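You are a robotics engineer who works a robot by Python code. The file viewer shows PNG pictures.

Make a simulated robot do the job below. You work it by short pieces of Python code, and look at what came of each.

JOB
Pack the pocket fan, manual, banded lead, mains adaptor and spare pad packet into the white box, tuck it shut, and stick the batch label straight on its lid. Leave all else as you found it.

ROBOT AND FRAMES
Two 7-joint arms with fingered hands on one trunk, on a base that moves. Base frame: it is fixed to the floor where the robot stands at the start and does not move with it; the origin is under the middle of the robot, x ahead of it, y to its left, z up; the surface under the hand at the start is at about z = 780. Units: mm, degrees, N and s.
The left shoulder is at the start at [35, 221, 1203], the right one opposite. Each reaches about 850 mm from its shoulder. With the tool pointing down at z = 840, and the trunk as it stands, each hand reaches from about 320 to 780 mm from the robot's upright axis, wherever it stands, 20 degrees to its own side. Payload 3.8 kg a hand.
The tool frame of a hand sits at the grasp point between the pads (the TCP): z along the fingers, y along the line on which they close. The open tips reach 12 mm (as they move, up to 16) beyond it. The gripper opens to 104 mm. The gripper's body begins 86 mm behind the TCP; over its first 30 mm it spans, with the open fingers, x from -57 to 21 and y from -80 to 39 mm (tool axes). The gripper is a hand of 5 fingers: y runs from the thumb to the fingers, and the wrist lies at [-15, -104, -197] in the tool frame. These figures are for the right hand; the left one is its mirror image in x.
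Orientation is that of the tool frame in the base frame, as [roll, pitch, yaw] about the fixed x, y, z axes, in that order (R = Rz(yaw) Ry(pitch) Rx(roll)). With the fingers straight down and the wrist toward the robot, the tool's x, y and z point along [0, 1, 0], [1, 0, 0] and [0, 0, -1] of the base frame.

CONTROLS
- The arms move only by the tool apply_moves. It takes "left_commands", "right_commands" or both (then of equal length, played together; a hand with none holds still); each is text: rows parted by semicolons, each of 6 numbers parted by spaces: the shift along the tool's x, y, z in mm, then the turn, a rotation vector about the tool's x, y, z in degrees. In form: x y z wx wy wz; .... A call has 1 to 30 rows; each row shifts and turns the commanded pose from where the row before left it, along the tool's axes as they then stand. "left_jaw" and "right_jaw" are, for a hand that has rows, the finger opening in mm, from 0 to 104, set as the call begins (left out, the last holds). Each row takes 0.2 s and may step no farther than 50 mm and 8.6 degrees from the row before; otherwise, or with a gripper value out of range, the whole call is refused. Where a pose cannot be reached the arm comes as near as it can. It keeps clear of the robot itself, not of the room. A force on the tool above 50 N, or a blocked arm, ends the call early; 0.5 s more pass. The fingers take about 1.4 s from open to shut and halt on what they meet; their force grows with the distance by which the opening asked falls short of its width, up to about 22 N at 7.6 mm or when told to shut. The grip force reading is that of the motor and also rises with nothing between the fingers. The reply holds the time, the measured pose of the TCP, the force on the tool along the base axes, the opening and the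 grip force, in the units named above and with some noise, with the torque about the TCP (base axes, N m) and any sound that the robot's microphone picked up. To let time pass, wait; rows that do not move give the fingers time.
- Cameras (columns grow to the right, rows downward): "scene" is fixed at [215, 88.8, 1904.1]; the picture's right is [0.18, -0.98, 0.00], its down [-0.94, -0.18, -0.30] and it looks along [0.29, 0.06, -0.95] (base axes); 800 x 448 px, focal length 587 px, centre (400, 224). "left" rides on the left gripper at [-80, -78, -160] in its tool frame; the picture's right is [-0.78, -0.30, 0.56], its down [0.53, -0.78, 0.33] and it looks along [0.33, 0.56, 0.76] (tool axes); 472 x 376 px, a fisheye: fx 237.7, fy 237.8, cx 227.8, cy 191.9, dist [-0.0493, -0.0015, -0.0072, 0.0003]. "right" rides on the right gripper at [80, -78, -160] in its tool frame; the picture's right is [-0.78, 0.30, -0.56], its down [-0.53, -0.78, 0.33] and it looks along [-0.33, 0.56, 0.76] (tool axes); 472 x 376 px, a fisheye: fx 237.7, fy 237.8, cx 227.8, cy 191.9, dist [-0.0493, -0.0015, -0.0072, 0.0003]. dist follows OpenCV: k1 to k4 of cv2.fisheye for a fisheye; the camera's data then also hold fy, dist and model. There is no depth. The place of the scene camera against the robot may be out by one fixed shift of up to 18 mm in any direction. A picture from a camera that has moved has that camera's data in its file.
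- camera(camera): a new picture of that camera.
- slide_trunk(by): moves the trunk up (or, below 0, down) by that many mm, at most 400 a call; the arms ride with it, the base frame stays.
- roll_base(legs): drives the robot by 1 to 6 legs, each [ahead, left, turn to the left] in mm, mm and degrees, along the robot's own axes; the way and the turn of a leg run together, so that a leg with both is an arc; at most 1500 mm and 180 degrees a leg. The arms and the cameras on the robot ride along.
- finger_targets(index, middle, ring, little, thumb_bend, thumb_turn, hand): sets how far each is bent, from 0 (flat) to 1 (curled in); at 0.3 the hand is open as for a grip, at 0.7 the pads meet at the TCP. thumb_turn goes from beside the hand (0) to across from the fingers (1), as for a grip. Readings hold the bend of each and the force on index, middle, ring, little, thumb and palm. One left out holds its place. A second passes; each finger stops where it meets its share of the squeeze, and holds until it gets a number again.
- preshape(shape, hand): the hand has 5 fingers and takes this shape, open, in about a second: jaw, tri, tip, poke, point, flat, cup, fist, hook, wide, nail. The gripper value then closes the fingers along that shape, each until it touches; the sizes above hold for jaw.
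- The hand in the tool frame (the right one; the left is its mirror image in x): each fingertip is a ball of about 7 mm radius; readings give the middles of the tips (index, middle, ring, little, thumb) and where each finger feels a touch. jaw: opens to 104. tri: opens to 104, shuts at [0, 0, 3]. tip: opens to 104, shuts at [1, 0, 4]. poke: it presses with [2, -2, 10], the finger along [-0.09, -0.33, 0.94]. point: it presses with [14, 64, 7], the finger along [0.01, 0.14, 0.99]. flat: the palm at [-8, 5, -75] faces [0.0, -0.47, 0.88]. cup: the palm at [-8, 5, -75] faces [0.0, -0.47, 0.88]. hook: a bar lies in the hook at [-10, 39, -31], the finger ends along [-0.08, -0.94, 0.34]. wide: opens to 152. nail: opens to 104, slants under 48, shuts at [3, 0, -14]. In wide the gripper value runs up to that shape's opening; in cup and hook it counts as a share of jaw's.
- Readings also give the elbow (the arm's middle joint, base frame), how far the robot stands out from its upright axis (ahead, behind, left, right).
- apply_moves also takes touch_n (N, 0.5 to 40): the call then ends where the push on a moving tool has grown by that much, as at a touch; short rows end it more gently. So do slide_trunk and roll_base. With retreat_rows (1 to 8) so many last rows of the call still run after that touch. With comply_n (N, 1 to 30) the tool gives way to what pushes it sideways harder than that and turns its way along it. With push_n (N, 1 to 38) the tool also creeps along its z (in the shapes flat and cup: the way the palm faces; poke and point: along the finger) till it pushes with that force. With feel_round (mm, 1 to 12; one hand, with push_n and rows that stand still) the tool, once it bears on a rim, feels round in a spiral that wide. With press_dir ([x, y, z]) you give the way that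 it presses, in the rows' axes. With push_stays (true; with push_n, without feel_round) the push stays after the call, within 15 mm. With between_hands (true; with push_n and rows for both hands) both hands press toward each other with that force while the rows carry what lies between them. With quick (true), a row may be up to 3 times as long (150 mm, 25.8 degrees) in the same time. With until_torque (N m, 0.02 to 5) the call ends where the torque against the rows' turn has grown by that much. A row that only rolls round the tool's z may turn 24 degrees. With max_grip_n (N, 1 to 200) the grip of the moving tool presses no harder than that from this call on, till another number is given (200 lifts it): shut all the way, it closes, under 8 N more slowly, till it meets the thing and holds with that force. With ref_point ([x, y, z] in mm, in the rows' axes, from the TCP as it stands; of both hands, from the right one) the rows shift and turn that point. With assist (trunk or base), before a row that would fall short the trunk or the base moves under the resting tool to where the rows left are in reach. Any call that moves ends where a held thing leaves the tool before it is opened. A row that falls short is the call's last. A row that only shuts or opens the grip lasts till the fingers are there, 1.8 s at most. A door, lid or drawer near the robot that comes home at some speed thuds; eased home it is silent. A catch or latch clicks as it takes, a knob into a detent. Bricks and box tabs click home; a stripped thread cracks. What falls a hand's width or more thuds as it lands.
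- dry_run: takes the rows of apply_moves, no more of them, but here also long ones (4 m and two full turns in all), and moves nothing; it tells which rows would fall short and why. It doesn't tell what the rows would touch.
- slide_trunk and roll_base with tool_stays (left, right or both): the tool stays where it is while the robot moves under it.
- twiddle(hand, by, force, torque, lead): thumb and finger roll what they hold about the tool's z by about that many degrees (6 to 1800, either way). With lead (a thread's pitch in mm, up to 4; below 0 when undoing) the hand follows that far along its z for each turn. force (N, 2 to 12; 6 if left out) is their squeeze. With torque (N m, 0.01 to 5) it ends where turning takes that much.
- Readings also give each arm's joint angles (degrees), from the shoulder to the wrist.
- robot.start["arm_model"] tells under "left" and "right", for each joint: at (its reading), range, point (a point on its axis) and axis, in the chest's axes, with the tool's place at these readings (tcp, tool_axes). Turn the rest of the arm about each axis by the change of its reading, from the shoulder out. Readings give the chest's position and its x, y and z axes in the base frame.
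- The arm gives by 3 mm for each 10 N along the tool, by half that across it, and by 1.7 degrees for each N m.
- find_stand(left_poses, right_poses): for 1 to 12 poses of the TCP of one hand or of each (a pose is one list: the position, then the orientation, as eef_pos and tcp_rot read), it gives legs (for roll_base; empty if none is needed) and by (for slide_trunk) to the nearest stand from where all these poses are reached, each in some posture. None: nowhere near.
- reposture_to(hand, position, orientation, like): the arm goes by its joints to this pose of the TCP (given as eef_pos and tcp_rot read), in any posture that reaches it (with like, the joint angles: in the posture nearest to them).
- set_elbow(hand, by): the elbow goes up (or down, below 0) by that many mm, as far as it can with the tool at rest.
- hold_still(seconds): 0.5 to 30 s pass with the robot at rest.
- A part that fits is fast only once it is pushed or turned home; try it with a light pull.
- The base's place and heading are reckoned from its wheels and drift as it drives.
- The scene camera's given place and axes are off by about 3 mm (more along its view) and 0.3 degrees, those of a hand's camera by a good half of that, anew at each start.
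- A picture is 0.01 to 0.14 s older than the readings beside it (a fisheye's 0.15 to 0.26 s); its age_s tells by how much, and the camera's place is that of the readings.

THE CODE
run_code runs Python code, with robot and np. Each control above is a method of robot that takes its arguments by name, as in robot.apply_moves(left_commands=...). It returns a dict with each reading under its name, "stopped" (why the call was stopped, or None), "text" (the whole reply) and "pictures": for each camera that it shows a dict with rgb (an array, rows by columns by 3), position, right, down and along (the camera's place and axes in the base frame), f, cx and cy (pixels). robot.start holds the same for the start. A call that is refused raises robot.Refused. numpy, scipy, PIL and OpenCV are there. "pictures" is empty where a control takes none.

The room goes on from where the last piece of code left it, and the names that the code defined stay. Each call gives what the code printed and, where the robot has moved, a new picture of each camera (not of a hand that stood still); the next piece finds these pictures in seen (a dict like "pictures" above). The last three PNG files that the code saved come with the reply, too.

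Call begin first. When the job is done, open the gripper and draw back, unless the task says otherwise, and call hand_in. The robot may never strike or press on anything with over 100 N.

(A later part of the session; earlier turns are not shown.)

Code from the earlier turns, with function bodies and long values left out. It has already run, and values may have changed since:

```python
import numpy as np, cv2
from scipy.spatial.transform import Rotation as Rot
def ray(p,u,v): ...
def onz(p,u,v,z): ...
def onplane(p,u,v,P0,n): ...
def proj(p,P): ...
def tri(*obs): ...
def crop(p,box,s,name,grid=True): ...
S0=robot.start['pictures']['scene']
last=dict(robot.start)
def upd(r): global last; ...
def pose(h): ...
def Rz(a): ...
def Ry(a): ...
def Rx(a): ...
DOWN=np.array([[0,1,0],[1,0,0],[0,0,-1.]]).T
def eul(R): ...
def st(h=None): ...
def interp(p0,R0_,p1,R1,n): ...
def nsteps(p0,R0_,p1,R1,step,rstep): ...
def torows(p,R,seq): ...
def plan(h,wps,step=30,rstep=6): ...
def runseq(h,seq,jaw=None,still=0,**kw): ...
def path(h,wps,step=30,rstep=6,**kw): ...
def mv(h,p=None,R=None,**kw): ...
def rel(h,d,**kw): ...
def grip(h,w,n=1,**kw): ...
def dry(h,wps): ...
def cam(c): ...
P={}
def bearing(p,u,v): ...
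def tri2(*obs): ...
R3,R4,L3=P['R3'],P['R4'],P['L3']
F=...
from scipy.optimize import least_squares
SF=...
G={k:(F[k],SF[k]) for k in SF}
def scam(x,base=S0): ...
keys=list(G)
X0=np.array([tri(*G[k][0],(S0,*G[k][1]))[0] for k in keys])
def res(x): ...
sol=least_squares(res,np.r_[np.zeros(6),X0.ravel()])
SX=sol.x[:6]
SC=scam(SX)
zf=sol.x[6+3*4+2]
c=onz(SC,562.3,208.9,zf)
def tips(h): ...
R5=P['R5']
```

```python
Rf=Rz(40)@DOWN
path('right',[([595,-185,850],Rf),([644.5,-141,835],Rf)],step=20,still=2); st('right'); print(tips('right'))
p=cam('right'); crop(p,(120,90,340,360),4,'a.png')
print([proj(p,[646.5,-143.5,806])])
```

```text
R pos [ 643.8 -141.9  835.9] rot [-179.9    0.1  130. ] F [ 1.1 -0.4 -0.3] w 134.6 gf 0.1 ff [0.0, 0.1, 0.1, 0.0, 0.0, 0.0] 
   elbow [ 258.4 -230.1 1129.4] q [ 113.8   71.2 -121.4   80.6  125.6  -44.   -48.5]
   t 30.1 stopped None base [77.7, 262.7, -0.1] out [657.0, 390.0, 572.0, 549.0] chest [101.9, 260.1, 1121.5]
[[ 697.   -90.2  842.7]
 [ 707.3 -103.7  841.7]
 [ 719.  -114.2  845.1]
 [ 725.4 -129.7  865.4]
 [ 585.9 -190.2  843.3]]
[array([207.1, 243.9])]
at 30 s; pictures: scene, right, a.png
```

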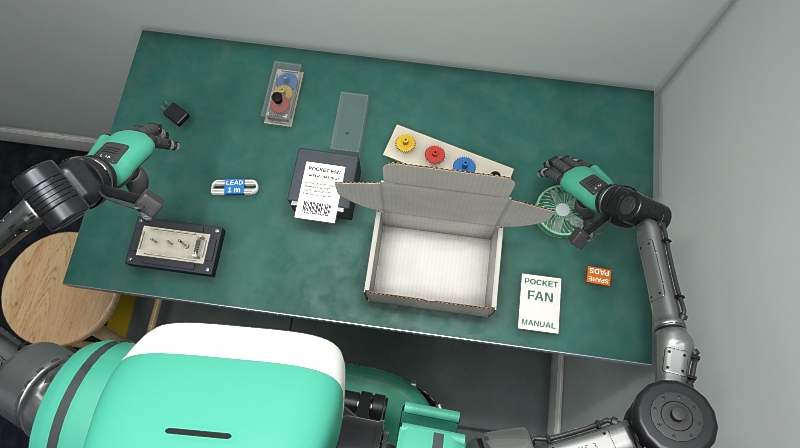

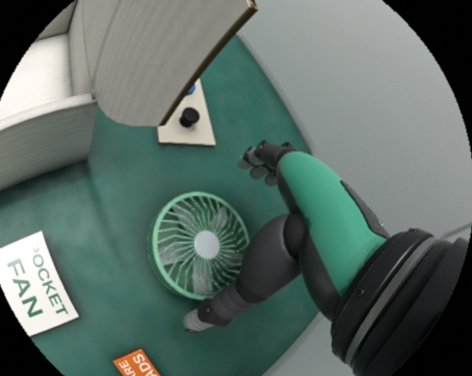

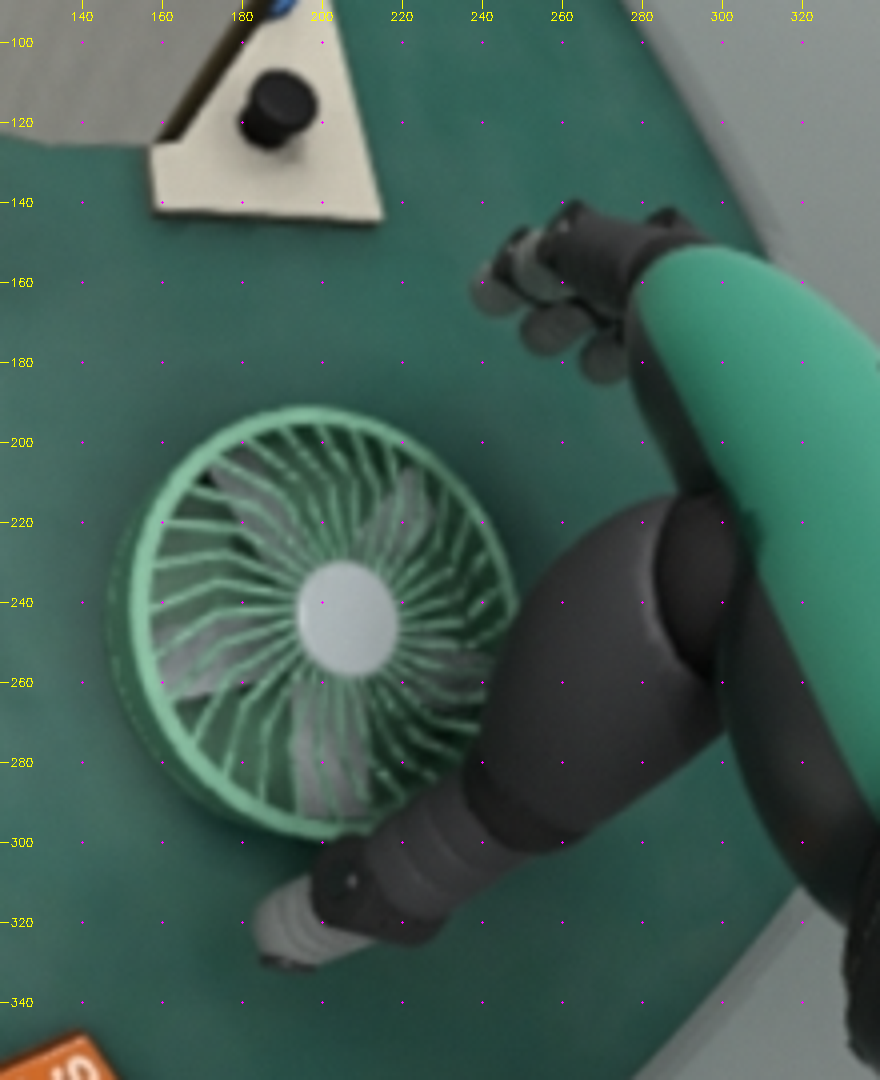

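```python
mv('right',[644.5,-141,794],Rf,step=6,touch_n=4); st('right')
grip('right',80,max_grip_n=14); grip('right',80,n=3); st('right'); print(last['right_fingertips'])
p=cam('right'); crop(p,(100,90,340,360),4,'a.png')
rel('right',[0,0,25],step=8,still=2); st('right')
```

```text
R pos [ 647.  -141.9  794.4] rot [-179.9    0.1  130. ] F [0.2 0.4 0.1] w 134.6 gf 0.1 ff [0.0, 0.0, 0.0, 0.0, 0.1, 0.0] 
   elbow [ 270.4 -225.3 1117.8] q [ 106.6   69.1 -119.8   77.7  129.1  -39.6  -53.1]
   t 32.1 stopped None base [77.7, 262.7, -0.1] out [658.0, 390.0, 572.0, 544.0] chest [102.2, 260.2, 1121.5]
R pos [ 644.9 -143.2  795.8] rot [-179.8    0.1  130.1] F [-1.1 -2.9  4.8] w 97.4 gf 13.9 ff [11.5, 3.7, 0.1, 0.0, 19.9, 0.1] 
   elbow [ 270.8 -224.6 1113.6] q [ 106.9   69.1 -119.8   77.7  128.8  -40.1  -53. ]
   t 34.5 stopped None base [77.7, 262.7, -0.1] out [642.0, 390.0, 572.0, 544.0] chest [101.5, 260.7, 1121.9]
   ! right_touch: [[6.7, 50.3, -11.5], [-9.9, 50.3, 4.3], -, -, [0.8, -53.0, -11.3]]
[[5.3, 59.8, 1.4], [-11.3, 55.9, 5.0], [-26.5, 53.5, 0.4], [-43.7, 52.8, -16.4], [-1.3, -61.6, 1.2]]
R pos [ 646.3 -140.7  818.3] rot [-179.9    0.1  130. ] F [ 0.6 -0.1 -1.6] w 97.6 gf 14.3 ff [11.1, 4.6, 0.0, 0.0, 16.3, 0.0] 
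   elbow [ 260.  -227.5 1120.8] q [ 109.7   70.6 -119.1   79.6  126.   -42.4  -49.7]
   t 36.0 stopped None base [77.7, 262.7, -0.1] out [643.0, 390.0, 572.0, 547.0] chest [102.5, 260.7, 1122.1]
   ! right_touch: [[7.3, 49.4, -12.3], [-10.2, 50.9, 5.1], -, -, [0.8, -53.3, -9.7]]
at 36 s; pictures: scene, right, a.png
```

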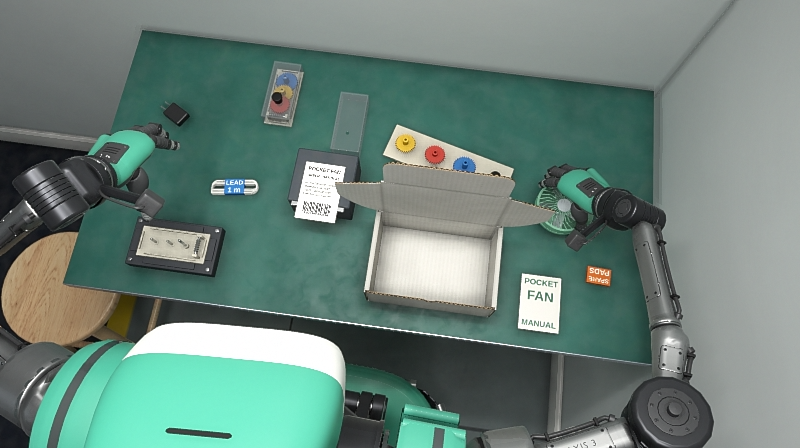

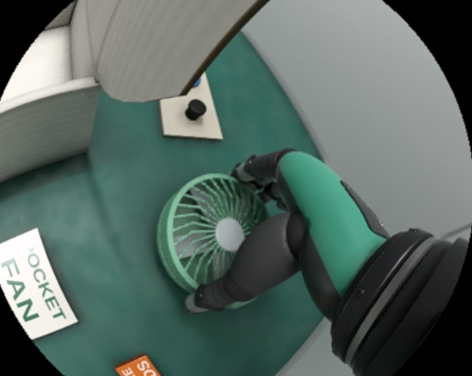

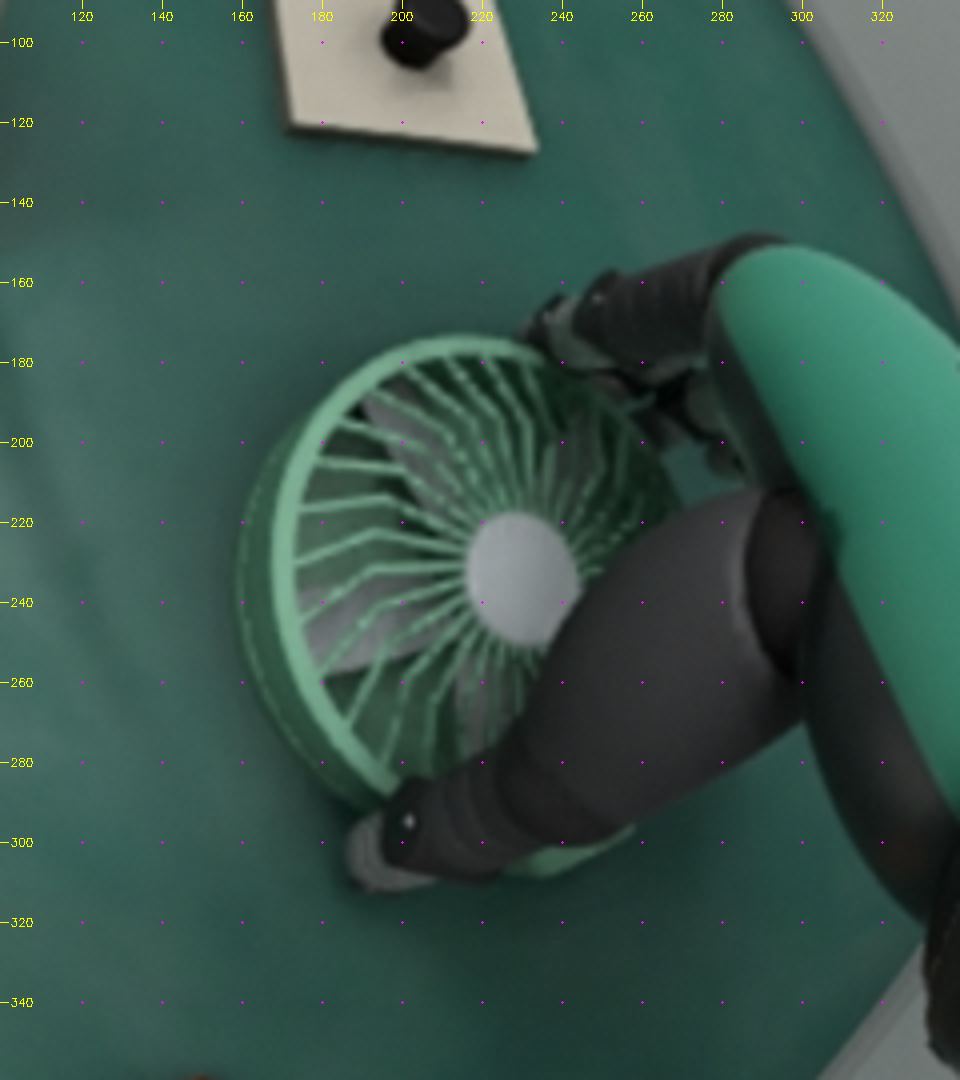

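```python
BC=np.array([488,88.4,0.]);BA=2.8
def B(u,v,z): return BC+Rz(BA)@np.array([u,v,0.])+np.array([0,0,z])
def toB(p): q=Rz(-BA)@(np.array(p,float)-BC); return q
wp=[([595,-180,850],Rf),([500,-180,880],Rf),([465,-130,925],Rz(70)@DOWN),([470,-60,925],Rz(88)@DOWN),(B(0,-25,920),Rz(88)@DOWN)]
dry('right',wp+[(B(5,-25,797),None)])
path('right',wp[:3],step=20,rstep=4); st('right')
```

```text
every row is in reach
right fingertips at the last pose, as now bent (base frame): [[490.0, 122.0, 796.0], [507.0, 118.0, 794.0], [523.0, 116.0, 799.0], [539.0, 114.0, 815.0], [492.0, 3.0, 797.0]]
R pos [ 464.3 -131.6  926. ] rot [-180.    -0.1  160.3] F [ 0.1  0.  -1.2] w 97.8 gf 14.0 ff [11.1, 5.2, 0.0, 0.0, 15.9, 0.0] 
   elbow [ 113.5 -251.6 1095.1] q [ 122.3  101.5 -107.5  109.4  120.2  -78.1  -63.9]
   t 39.9 stopped None base [77.7, 262.7, -0.1] out [478.0, 390.0, 572.0, 569.0] chest [102.6, 260.8, 1121.7]
   ! right_touch: [[6.8, 51.4, -9.0], [-9.8, 51.4, 4.8], -, -, [0.7, -52.1, -9.7]]
at 40 s; pictures: scene, right
```

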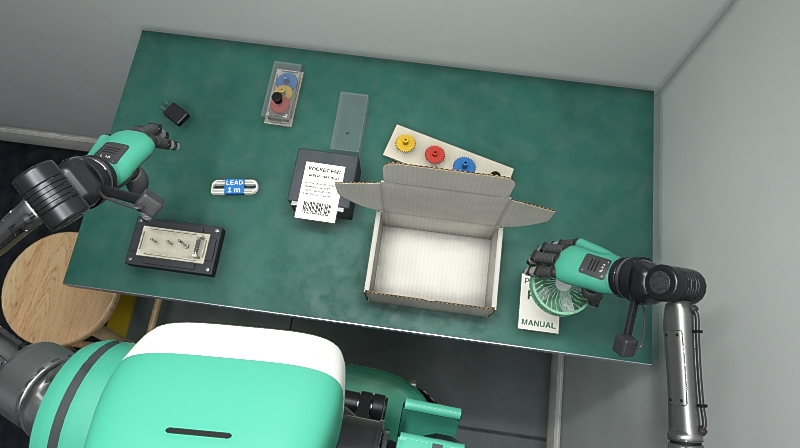

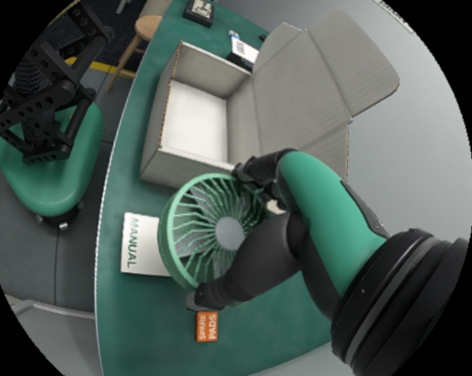

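```python
P['R7']=seen['right']
path('right',wp[3:],step=20,rstep=4,still=2); st('right')
p=cam('right');P['R8']=p; crop(p,(60,20,380,376),4,'a.png')
```

```text
R pos [489.9  63.1 919.7] rot [179.7   0.1 177.7] F [-0.3  1.3 -1.6] w 97.8 gf 14.4 ff [10.8, 5.1, 0.1, 0.1, 15.8, 0.1] 
   elbow [ 234.4 -236.6 1136.1] q [ 118.9   75.9 -110.1  118.5  122.7  -61.9  -54.6]
   t 42.8 stopped None base [77.7, 262.7, -0.1] out [477.0, 390.0, 572.0, 568.0] chest [102.1, 259.1, 1122.9]
   ! right_touch: [[6.9, 51.2, -9.2], [-10.4, 51.2, 5.1], -, -, [0.6, -51.2, -9.8]]
at 43 s; pictures: scene, right, a.png
```

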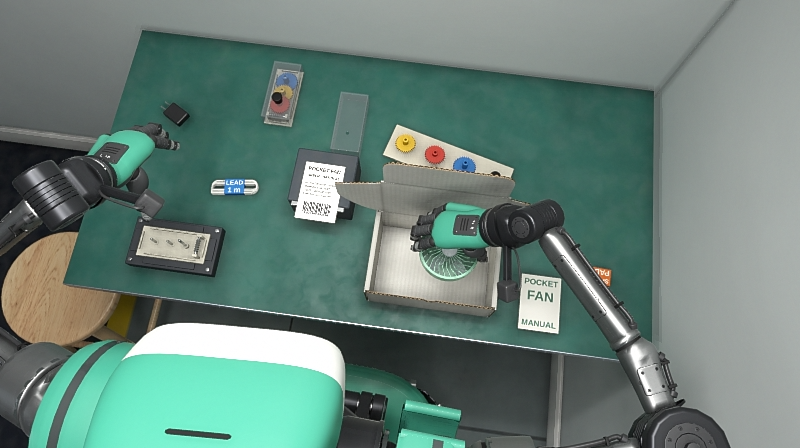

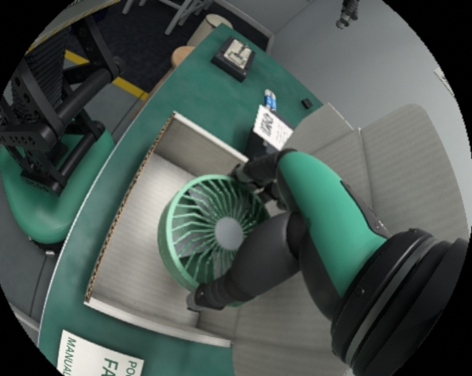

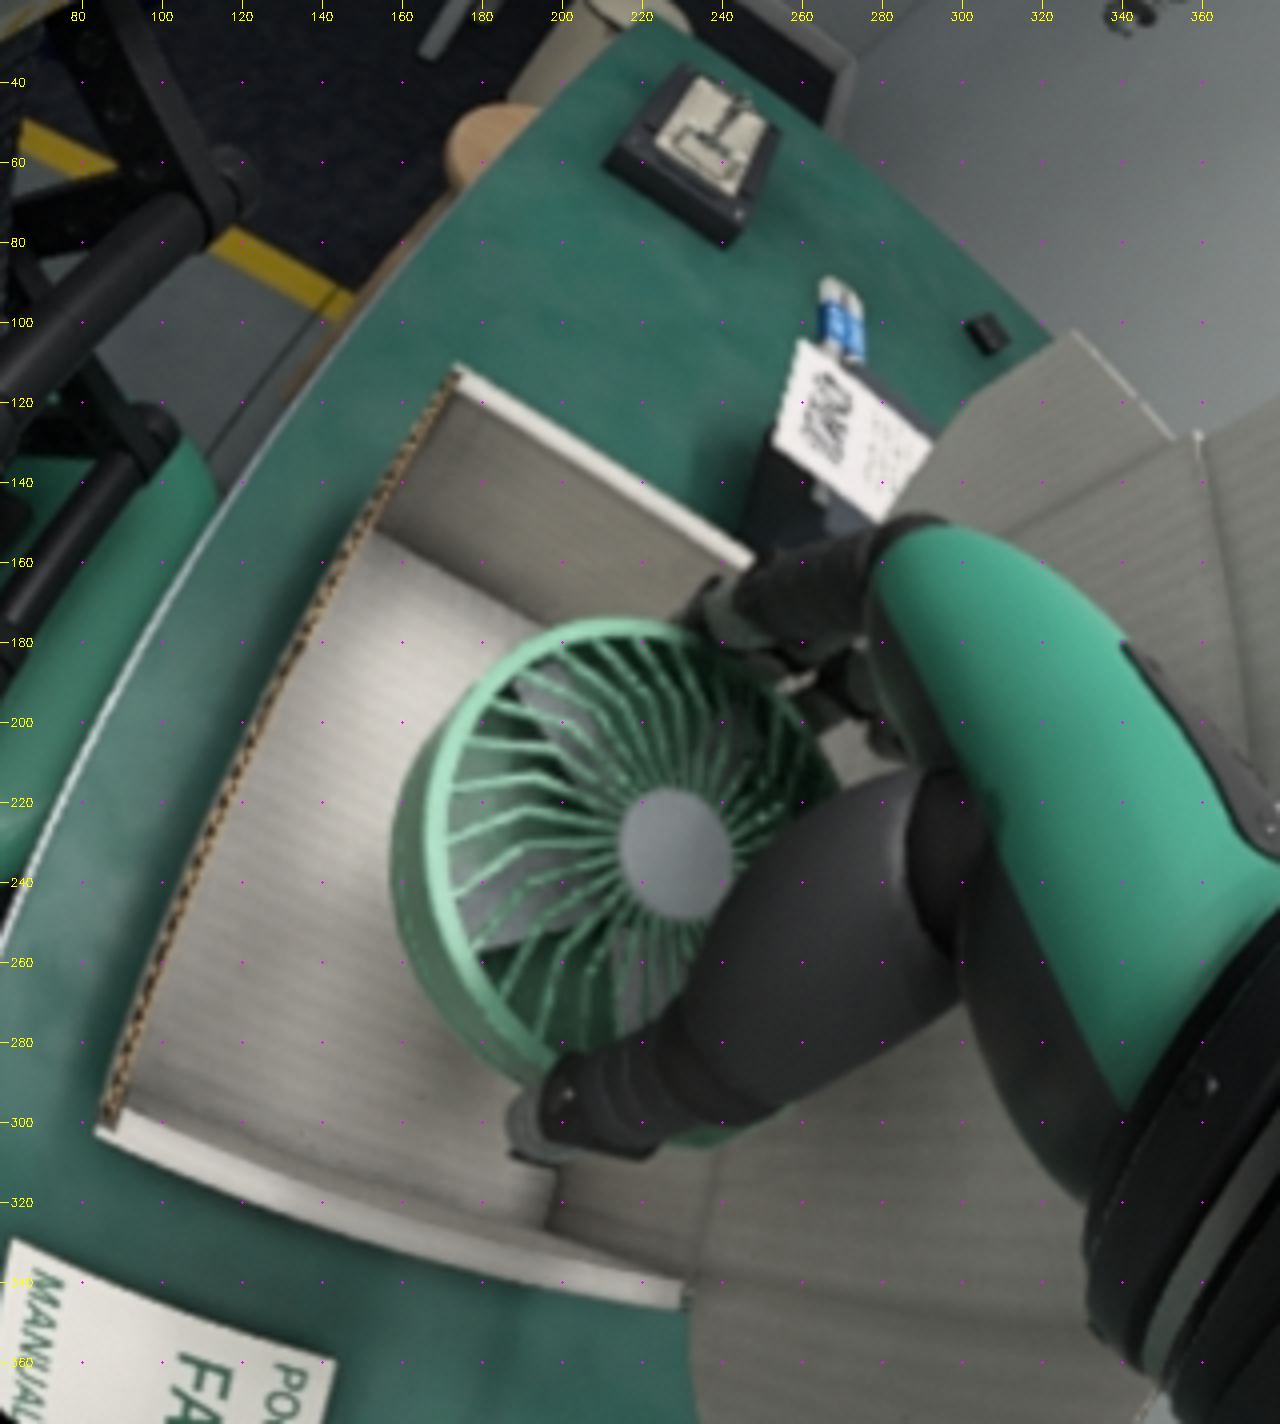

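```python
R8=P['R8']
for n,uv in dict(FLout=(174,110.5),FRout=(83,302.5),FRin=(90,296.5),BRout=(229.5,346.7),BRin=(230.5,339.5),FLin=(174.5,116.5)).items(): print(n,toB(onz(R8,*uv,870)))
mv('right',B(5,-23,830),None,step=10,touch_n=4); st('right')
if not last['stopped']:
    mv('right',B(5,-23,790),None,step=3,touch_n=3); st('right')
```

```text
FLout [-80.5 115.6 870. ]
FRout [ -82.1 -118.6  870. ]
FRin [ -77.8 -110.6  870. ]
BRout [  69.8 -118.9  870. ]
BRin [  68.8 -110.4  870. ]
FLin [-76.  107.2 870. ]
R pos [495.5  65.9 829.7] rot [179.7   0.1 177.7] F [-1.1  1.4 -1.4] w 97.8 gf 14.1 ff [11.5, 5.2, 0.1, 0.1, 16.6, 0.0] 
   elbow [ 258.  -230.1 1127.2] q [ 113.3   71.9 -119.7  115.4  120.2  -49.7  -61.9]
   t 47.1 stopped None base [77.8, 262.7, -0.1] out [478.0, 390.0, 572.0, 564.0] chest [102.8, 261.6, 1121.2]
   ! right_touch: [[7.0, 51.6, -8.2], [-10.1, 51.0, 4.8], -, -, [0.8, -52.6, -9.7]]
STOP: stopped in row 12 (right hand): the force on the tool changed by as much as was asked; the commanded pose now lies on the row's line, as far along as the tool got
R pos [494.5  67.  801.5] rot [179.6  -0.1 177.7] F [ 0.1 -0.6  0.7] w 97.9 gf 14.1 ff [11.0, 5.2, 0.0, 0.0, 15.1, 0.1] 
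   elbow [ 262.5 -228.1 1117.5] q [ 109.1   70.7 -119.9  113.8  119.6  -46.4  -64.2]
   t 50.0 stopped stopped in row 12 (right hand): the force on the tool changed by as much as was asked; the commanded pose now lies on the row's line, as far along as the tool got base [77.7, 262.7, -0.1] out [477.0, 390.0, 572.0, 561.0] chest [102.6, 261.6, 1121.2]
   ! right_touch: [[6.8, 51.2, -8.4], [-9.4, 50.4, 5.5], -, -, [0.7, -51.3, -9.3]]
at 50 s; pictures: scene, right
```

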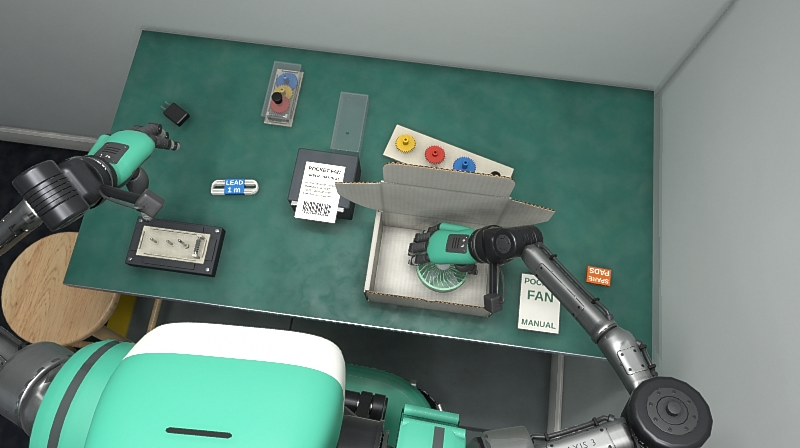

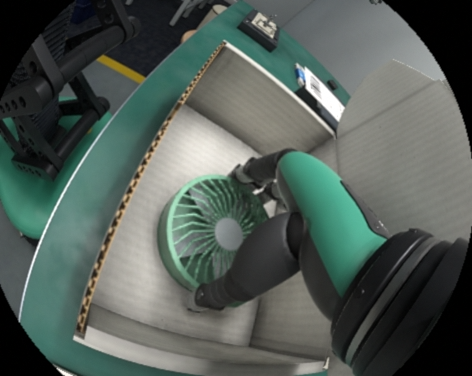

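```python
rel('right',[0,0,-1])
grip('right',116,n=2); st('right')
mv('right',B(0,-23,850),None,step=10); mv('right',B(-10,-23,925),None,step=20); st('right')
p=cam('right');P['R9']=p; crop(p,(60,80,340,376),4,'a.png')
```

```text
R pos [493.8  66.8 800.7] rot [179.7   0.  177.7] F [0.  0.  0.6] w 116.4 gf 0.1 ff [0.0, 0.1, 0.0, 0.1, 0.0, 0.0] 
   elbow [ 260.8 -228.5 1118.8] q [ 109.    70.7 -120.   113.9  119.3  -46.3  -64.1]
   t 52.2 stopped None base [77.7, 262.7, -0.1] out [478.0, 390.0, 572.0, 561.0] chest [102.7, 261.6, 1121.3]
R pos [479.4  64.1 925.7] rot [179.7   0.1 177.7] F [-0.1  0.  -0.9] w 116.1 gf 0.0 ff [0.0, 0.0, 0.0, 0.0, 0.1, 0.0] 
   elbow [ 227.3 -236.8 1137.3] q [ 119.5   77.7 -110.2  120.8  122.1  -62.1  -53.6]
   t 54.9 stopped None base [77.7, 262.7, -0.1] out [477.0, 390.0, 573.0, 570.0] chest [100.9, 260.0, 1123.8]
at 55 s; pictures: scene, right, a.png
```

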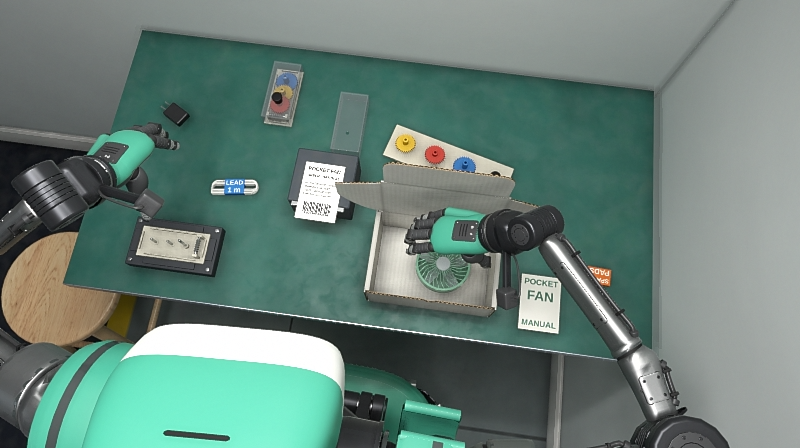

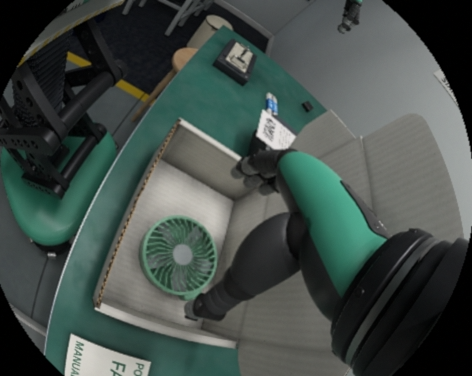

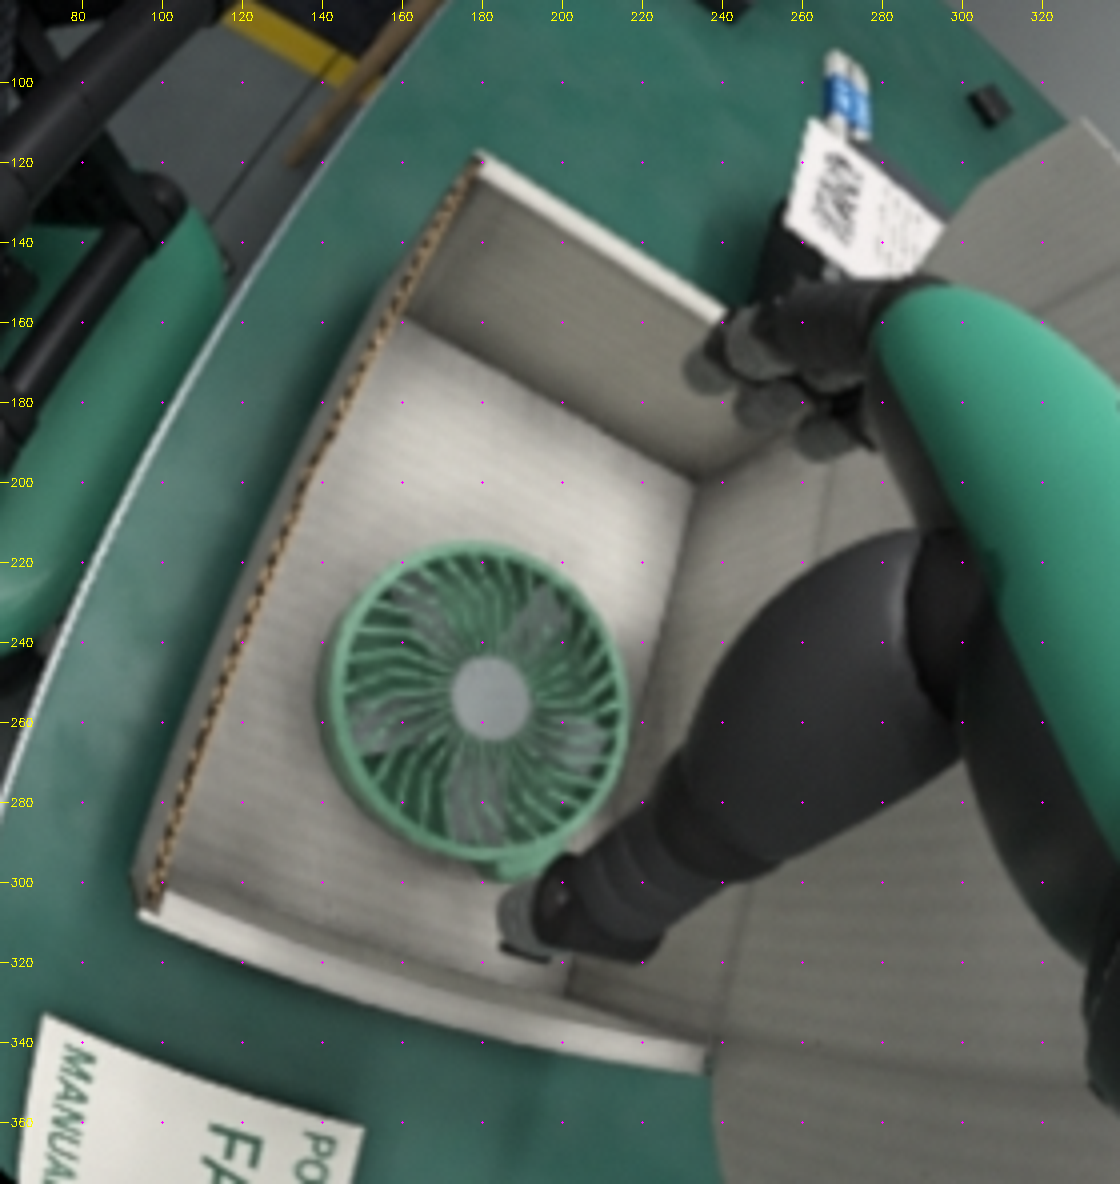

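```python
print('fan in box',toB(onz(P['R9'],182,254,810)))
Rm=Rz(92.9)@DOWN
mv('right',[454,-122,915],Rm,step=25); st('right')
upd(robot.preshape(shape='jaw',hand='right'))
for w in (76,50,96):
    grip('right',w); print(w,last['right_gripper_width'],last['right_fingertips'])
mv('right',[454,-122.3,835],Rm,step=15,still=2); st('right')
p=cam('right');P['R10']=p; crop(p,(60,80,340,376),4,'a.png')
```

```text
fan in box [  4.3 -20.4 810. ]
R pos [ 454.5 -122.8  913.6] rot [ 179.9    0.3 -177.1] F [-0.4  0.3  0.6] w 116.1 gf 0.0 ff [0.0, 0.0, 0.0, 0.0, 0.0, 0.1] 
   elbow [ 147.6 -254.  1106. ] q [ 115.9   95.3 -104.8  105.2  125.6  -86.4  -83.7]
   t 56.9 stopped None base [77.7, 262.7, -0.1] out [477.0, 390.0, 572.0, 571.0] chest [103.7, 260.9, 1119.7]
76 74.6 [[6.3, 41.4, 3.7], [-11.8, 46.0, 3.9], [-27.4, 45.9, 0.1], [-42.2, 47.1, -14.4], [-0.2, -41.9, 2.4]]
50 49.3 [[6.1, 31.5, 4.0], [-11.1, 32.2, 4.4], [-27.2, 33.9, 0.2], [-43.2, 35.6, -12.7], [-0.1, -32.4, 3.1]]
96 95.6 [[6.1, 55.4, 4.7], [-10.6, 54.8, 4.0], [-26.9, 54.2, -0.2], [-43.3, 53.8, -16.7], [-0.6, -54.5, 2.3]]
R pos [ 453.8 -121.   834.6] rot [ 180.     0.2 -177.2] F [ 0.2  0.5 -0.3] w 95.6 gf 0.1 ff [0.0, 0.0, 0.1, 0.0, 0.0, 0.0] 
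   elbow [ 152.2 -254.2 1103.5] q [ 107.7   93.3 -110.2  103.3  124.6  -75.5  -91.6]
   t 62.7 stopped None base [77.7, 262.7, -0.1] out [477.0, 390.0, 572.0, 570.0] chest [103.7, 261.0, 1119.7]
at 63 s; pictures: scene, right, a.png
```

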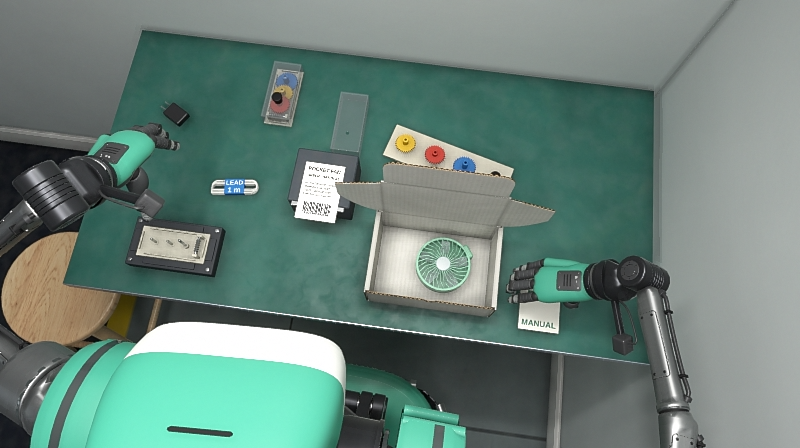

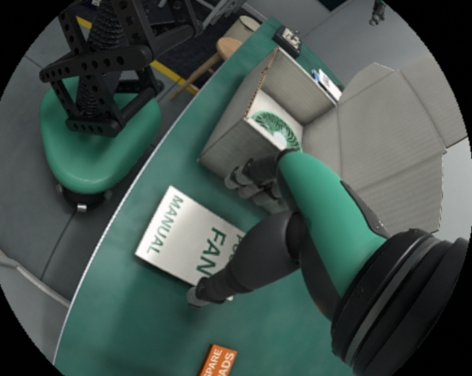

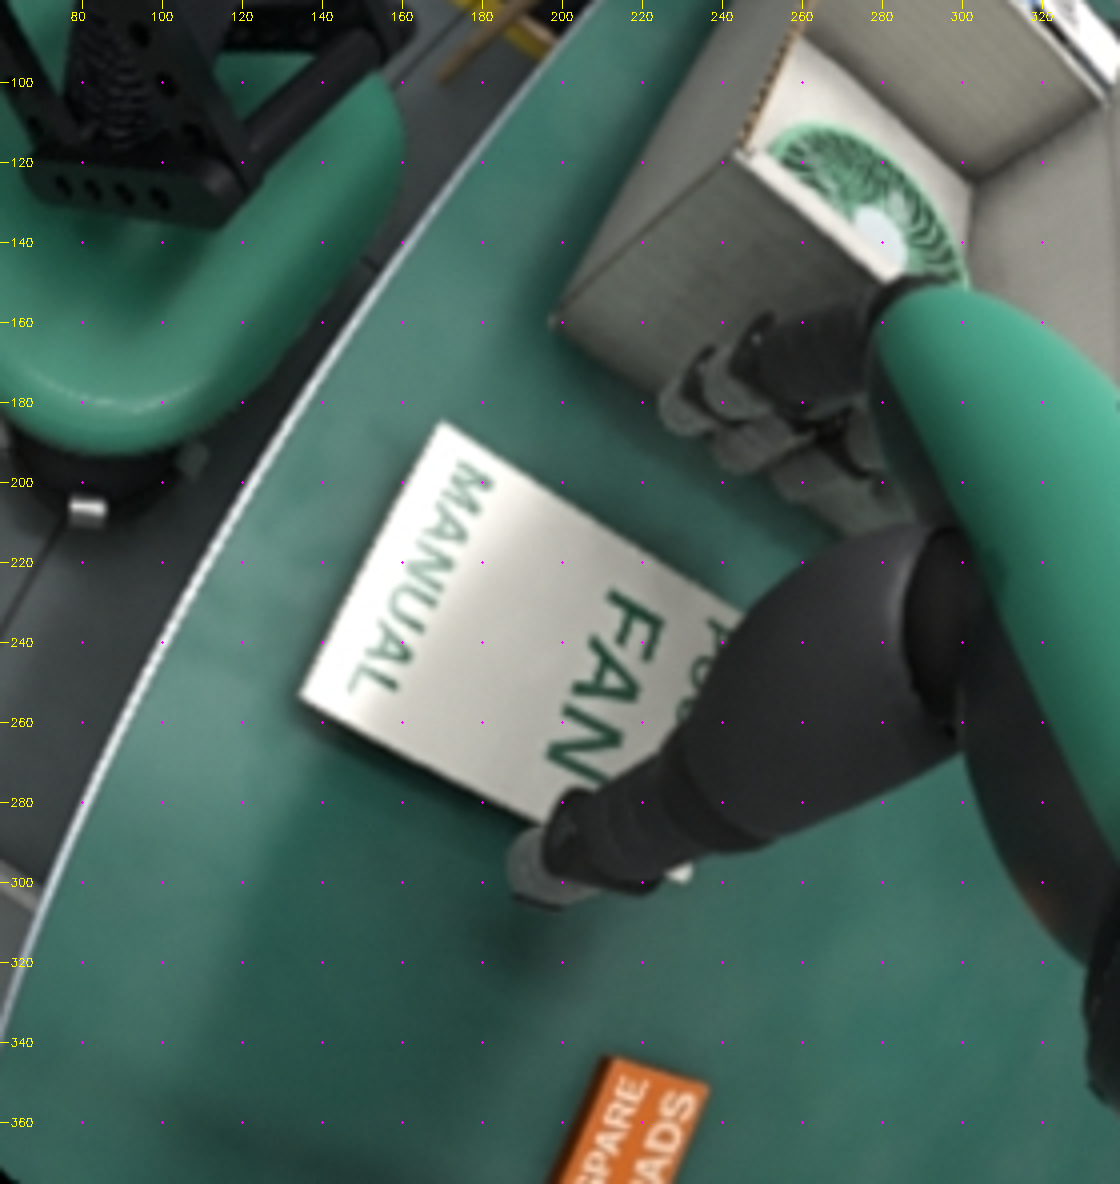

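```python
mv('right',[454,-122.3,795.5],Rm,step=5,touch_n=3); st('right')
grip('right',55,max_grip_n=8); grip('right',55,n=3); st('right'); print(last['right_fingertips'])
p=cam('right'); crop(p,(100,120,320,340),5,'a.png')
rel('right',[0,0,30],step=8,still=2); st('right')
p=cam('right'); crop(p,(100,120,320,340),5,'b.png')
```

```text
R pos [ 453.9 -122.5  793.8] rot [ 179.9   -0.3 -176.8] F [-0.2  0.8  0. ] w 95.6 gf 0.2 ff [0.0, 0.0, 0.0, 0.0, 0.1, 0.0] 
   elbow [ 167.4 -254.5 1100.9] q [ 103.4   90.5 -112.9  100.4  125.6  -70.5  -96.2]
   t 64.7 stopped None base [77.7, 262.7, -0.1] out [477.0, 390.0, 572.0, 568.0] chest [103.7, 261.0, 1119.7]
R pos [ 454.1 -122.5  794. ] rot [ 179.9   -0.3 -176.8] F [ 0.3 -0.3  0. ] w 68.0 gf 8.1 ff [5.0, 1.4, 1.3, 0.1, 7.9, 0.0] 
   elbow [ 167.4 -254.5 1100.9] q [ 103.4   90.6 -112.9  100.4  125.5  -70.4  -96.2]
   t 66.8 stopped None base [77.7, 262.7, -0.1] out [477.0, 390.0, 572.0, 568.0] chest [103.7, 261.0, 1119.7]
   ! right_touch: [[6.1, 38.5, -0.1], [-10.9, 37.7, 0.2], [-28.0, 36.4, 0.6], -, [0.4, -36.7, 0.1]]
[[5.8, 41.9, 3.9], [-11.3, 41.9, 4.2], [-28.0, 43.1, -0.9], [-41.9, 35.0, -9.7], [0.5, -41.9, 3.0]]
R pos [ 455.1 -124.2  824.7] rot [ 179.9   -0.3 -176.8] F [-0.4 -0.4 -1. ] w 68.1 gf 8.0 ff [5.4, 1.3, 1.1, 0.0, 8.1, 0.0] 
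   elbow [ 157.  -254.5 1104.8] q [ 105.1   92.4 -109.3  102.2  124.9  -74.7  -92.9]
   t 68.1 stopped None base [77.7, 262.7, -0.1] out [477.0, 390.0, 572.0, 570.0] chest [103.7, 261.0, 1119.7]
   ! right_touch: [[6.4, 38.0, -1.1], [-10.3, 38.2, 0.9], [-27.0, 37.4, -0.3], -, [0.6, -37.8, 0.1]]
at 68 s; pictures: scene, right, a.png, b.png
```

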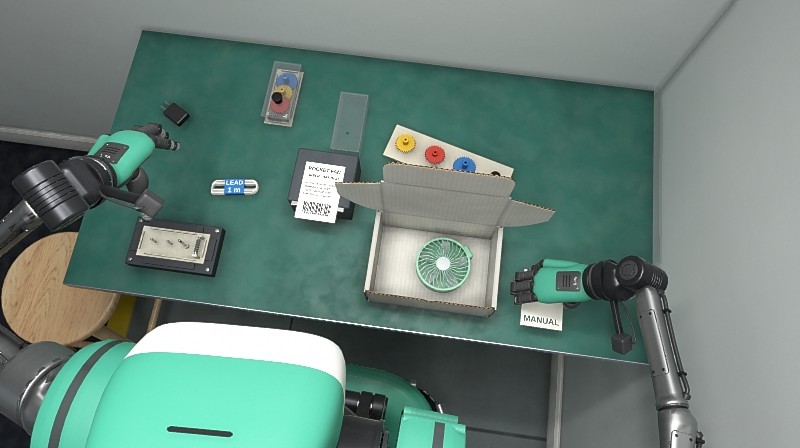

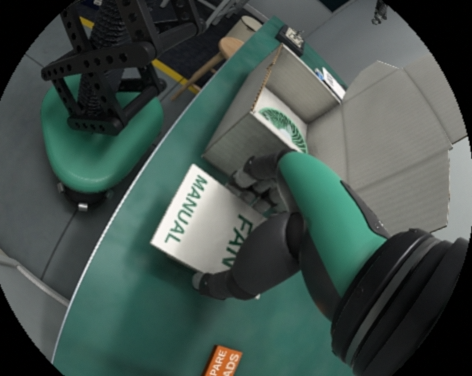

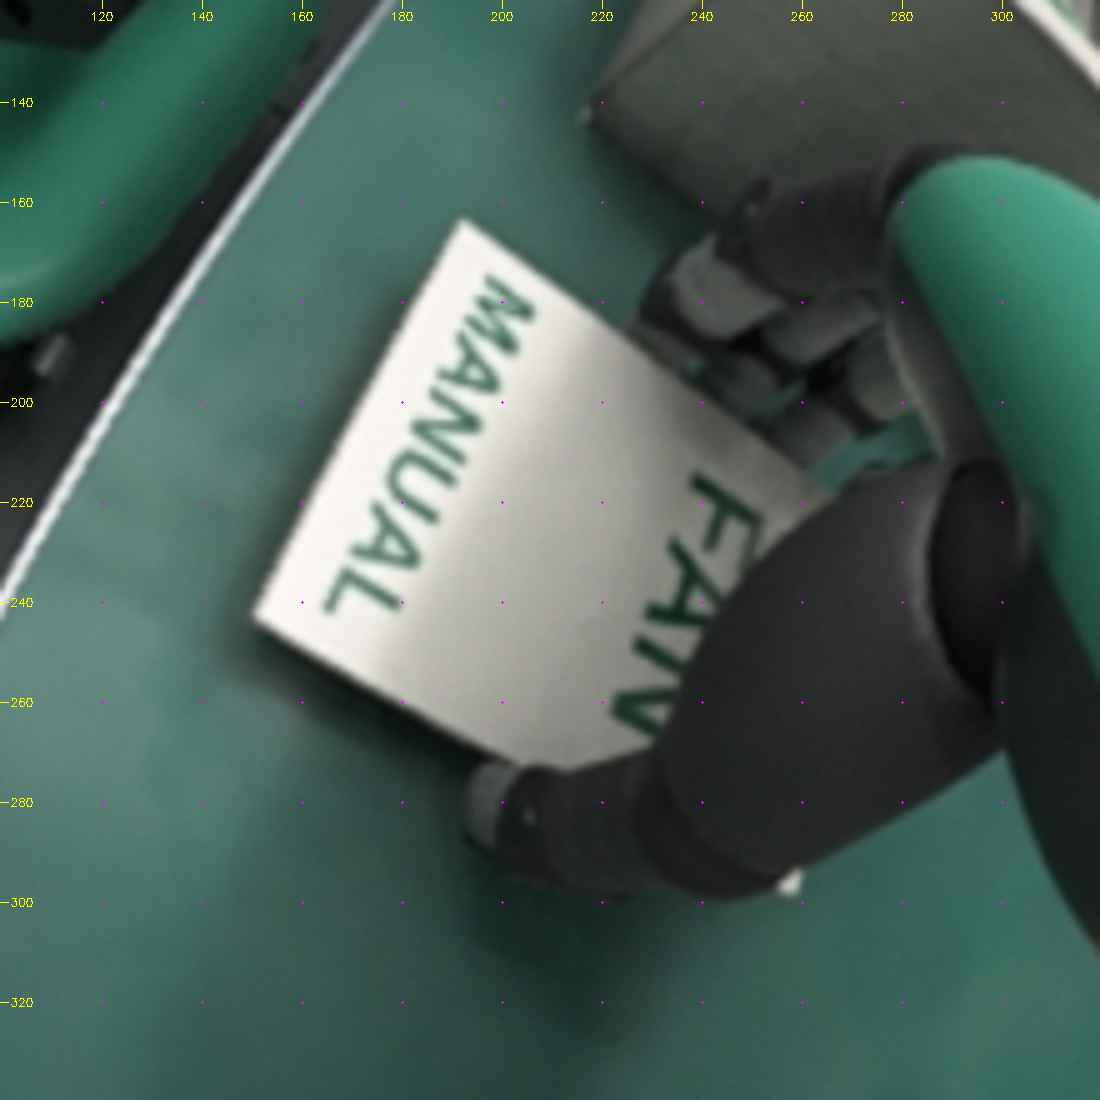

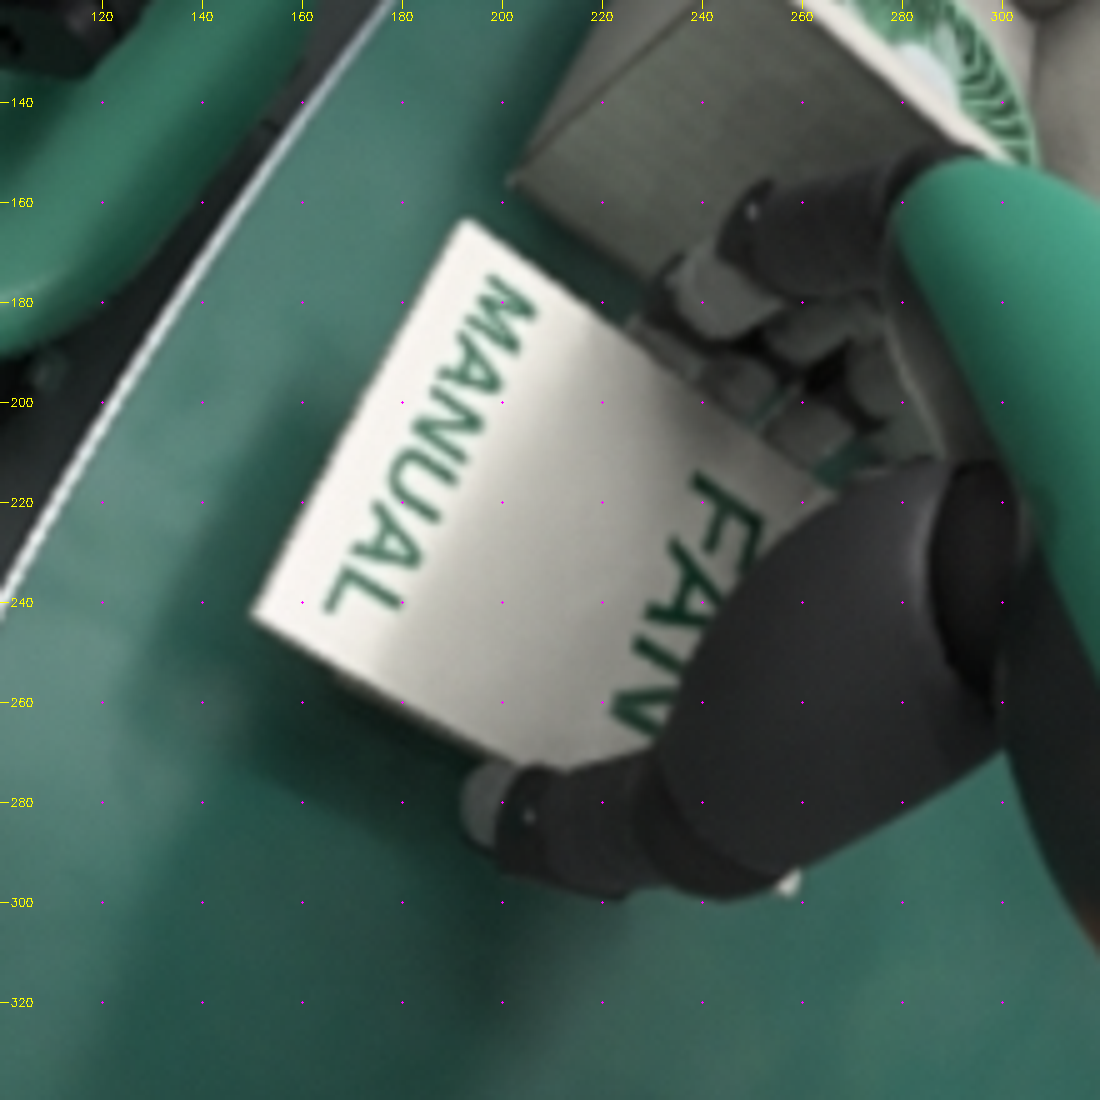

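```python
path('right',[([455,-122,905],Rm),([470,-20,910],Rm)],step=12,still=2); st('right')
p=cam('right');P['R11']=p; crop(p,(40,120,320,376),4,'a.png')
s=cam('scene'); crop(s,(480,230,640,350),8,'b.png')
```

```text
R pos [468.3 -18.8 910.1] rot [-179.8   -0.1 -177.2] F [ 0.   0.1 -0.1] w 68.8 gf 8.4 ff [4.9, 1.6, 1.2, 0.0, 8.0, 0.0] 
   elbow [ 189.1 -252.  1112.8] q [106.8  87.  -97.5 115.2 124.1 -74.3 -69.8]
   t 71.8 stopped None base [77.7, 262.7, -0.1] out [477.0, 390.0, 572.0, 576.0] chest [103.7, 261.0, 1119.7]
   ! right_touch: [[7.0, 38.0, 0.3], [-11.4, 38.4, -0.3], [-27.6, 38.1, -0.4], -, [-0.6, -36.6, 0.0]]
at 72 s; pictures: scene, right, a.png, b.png
```

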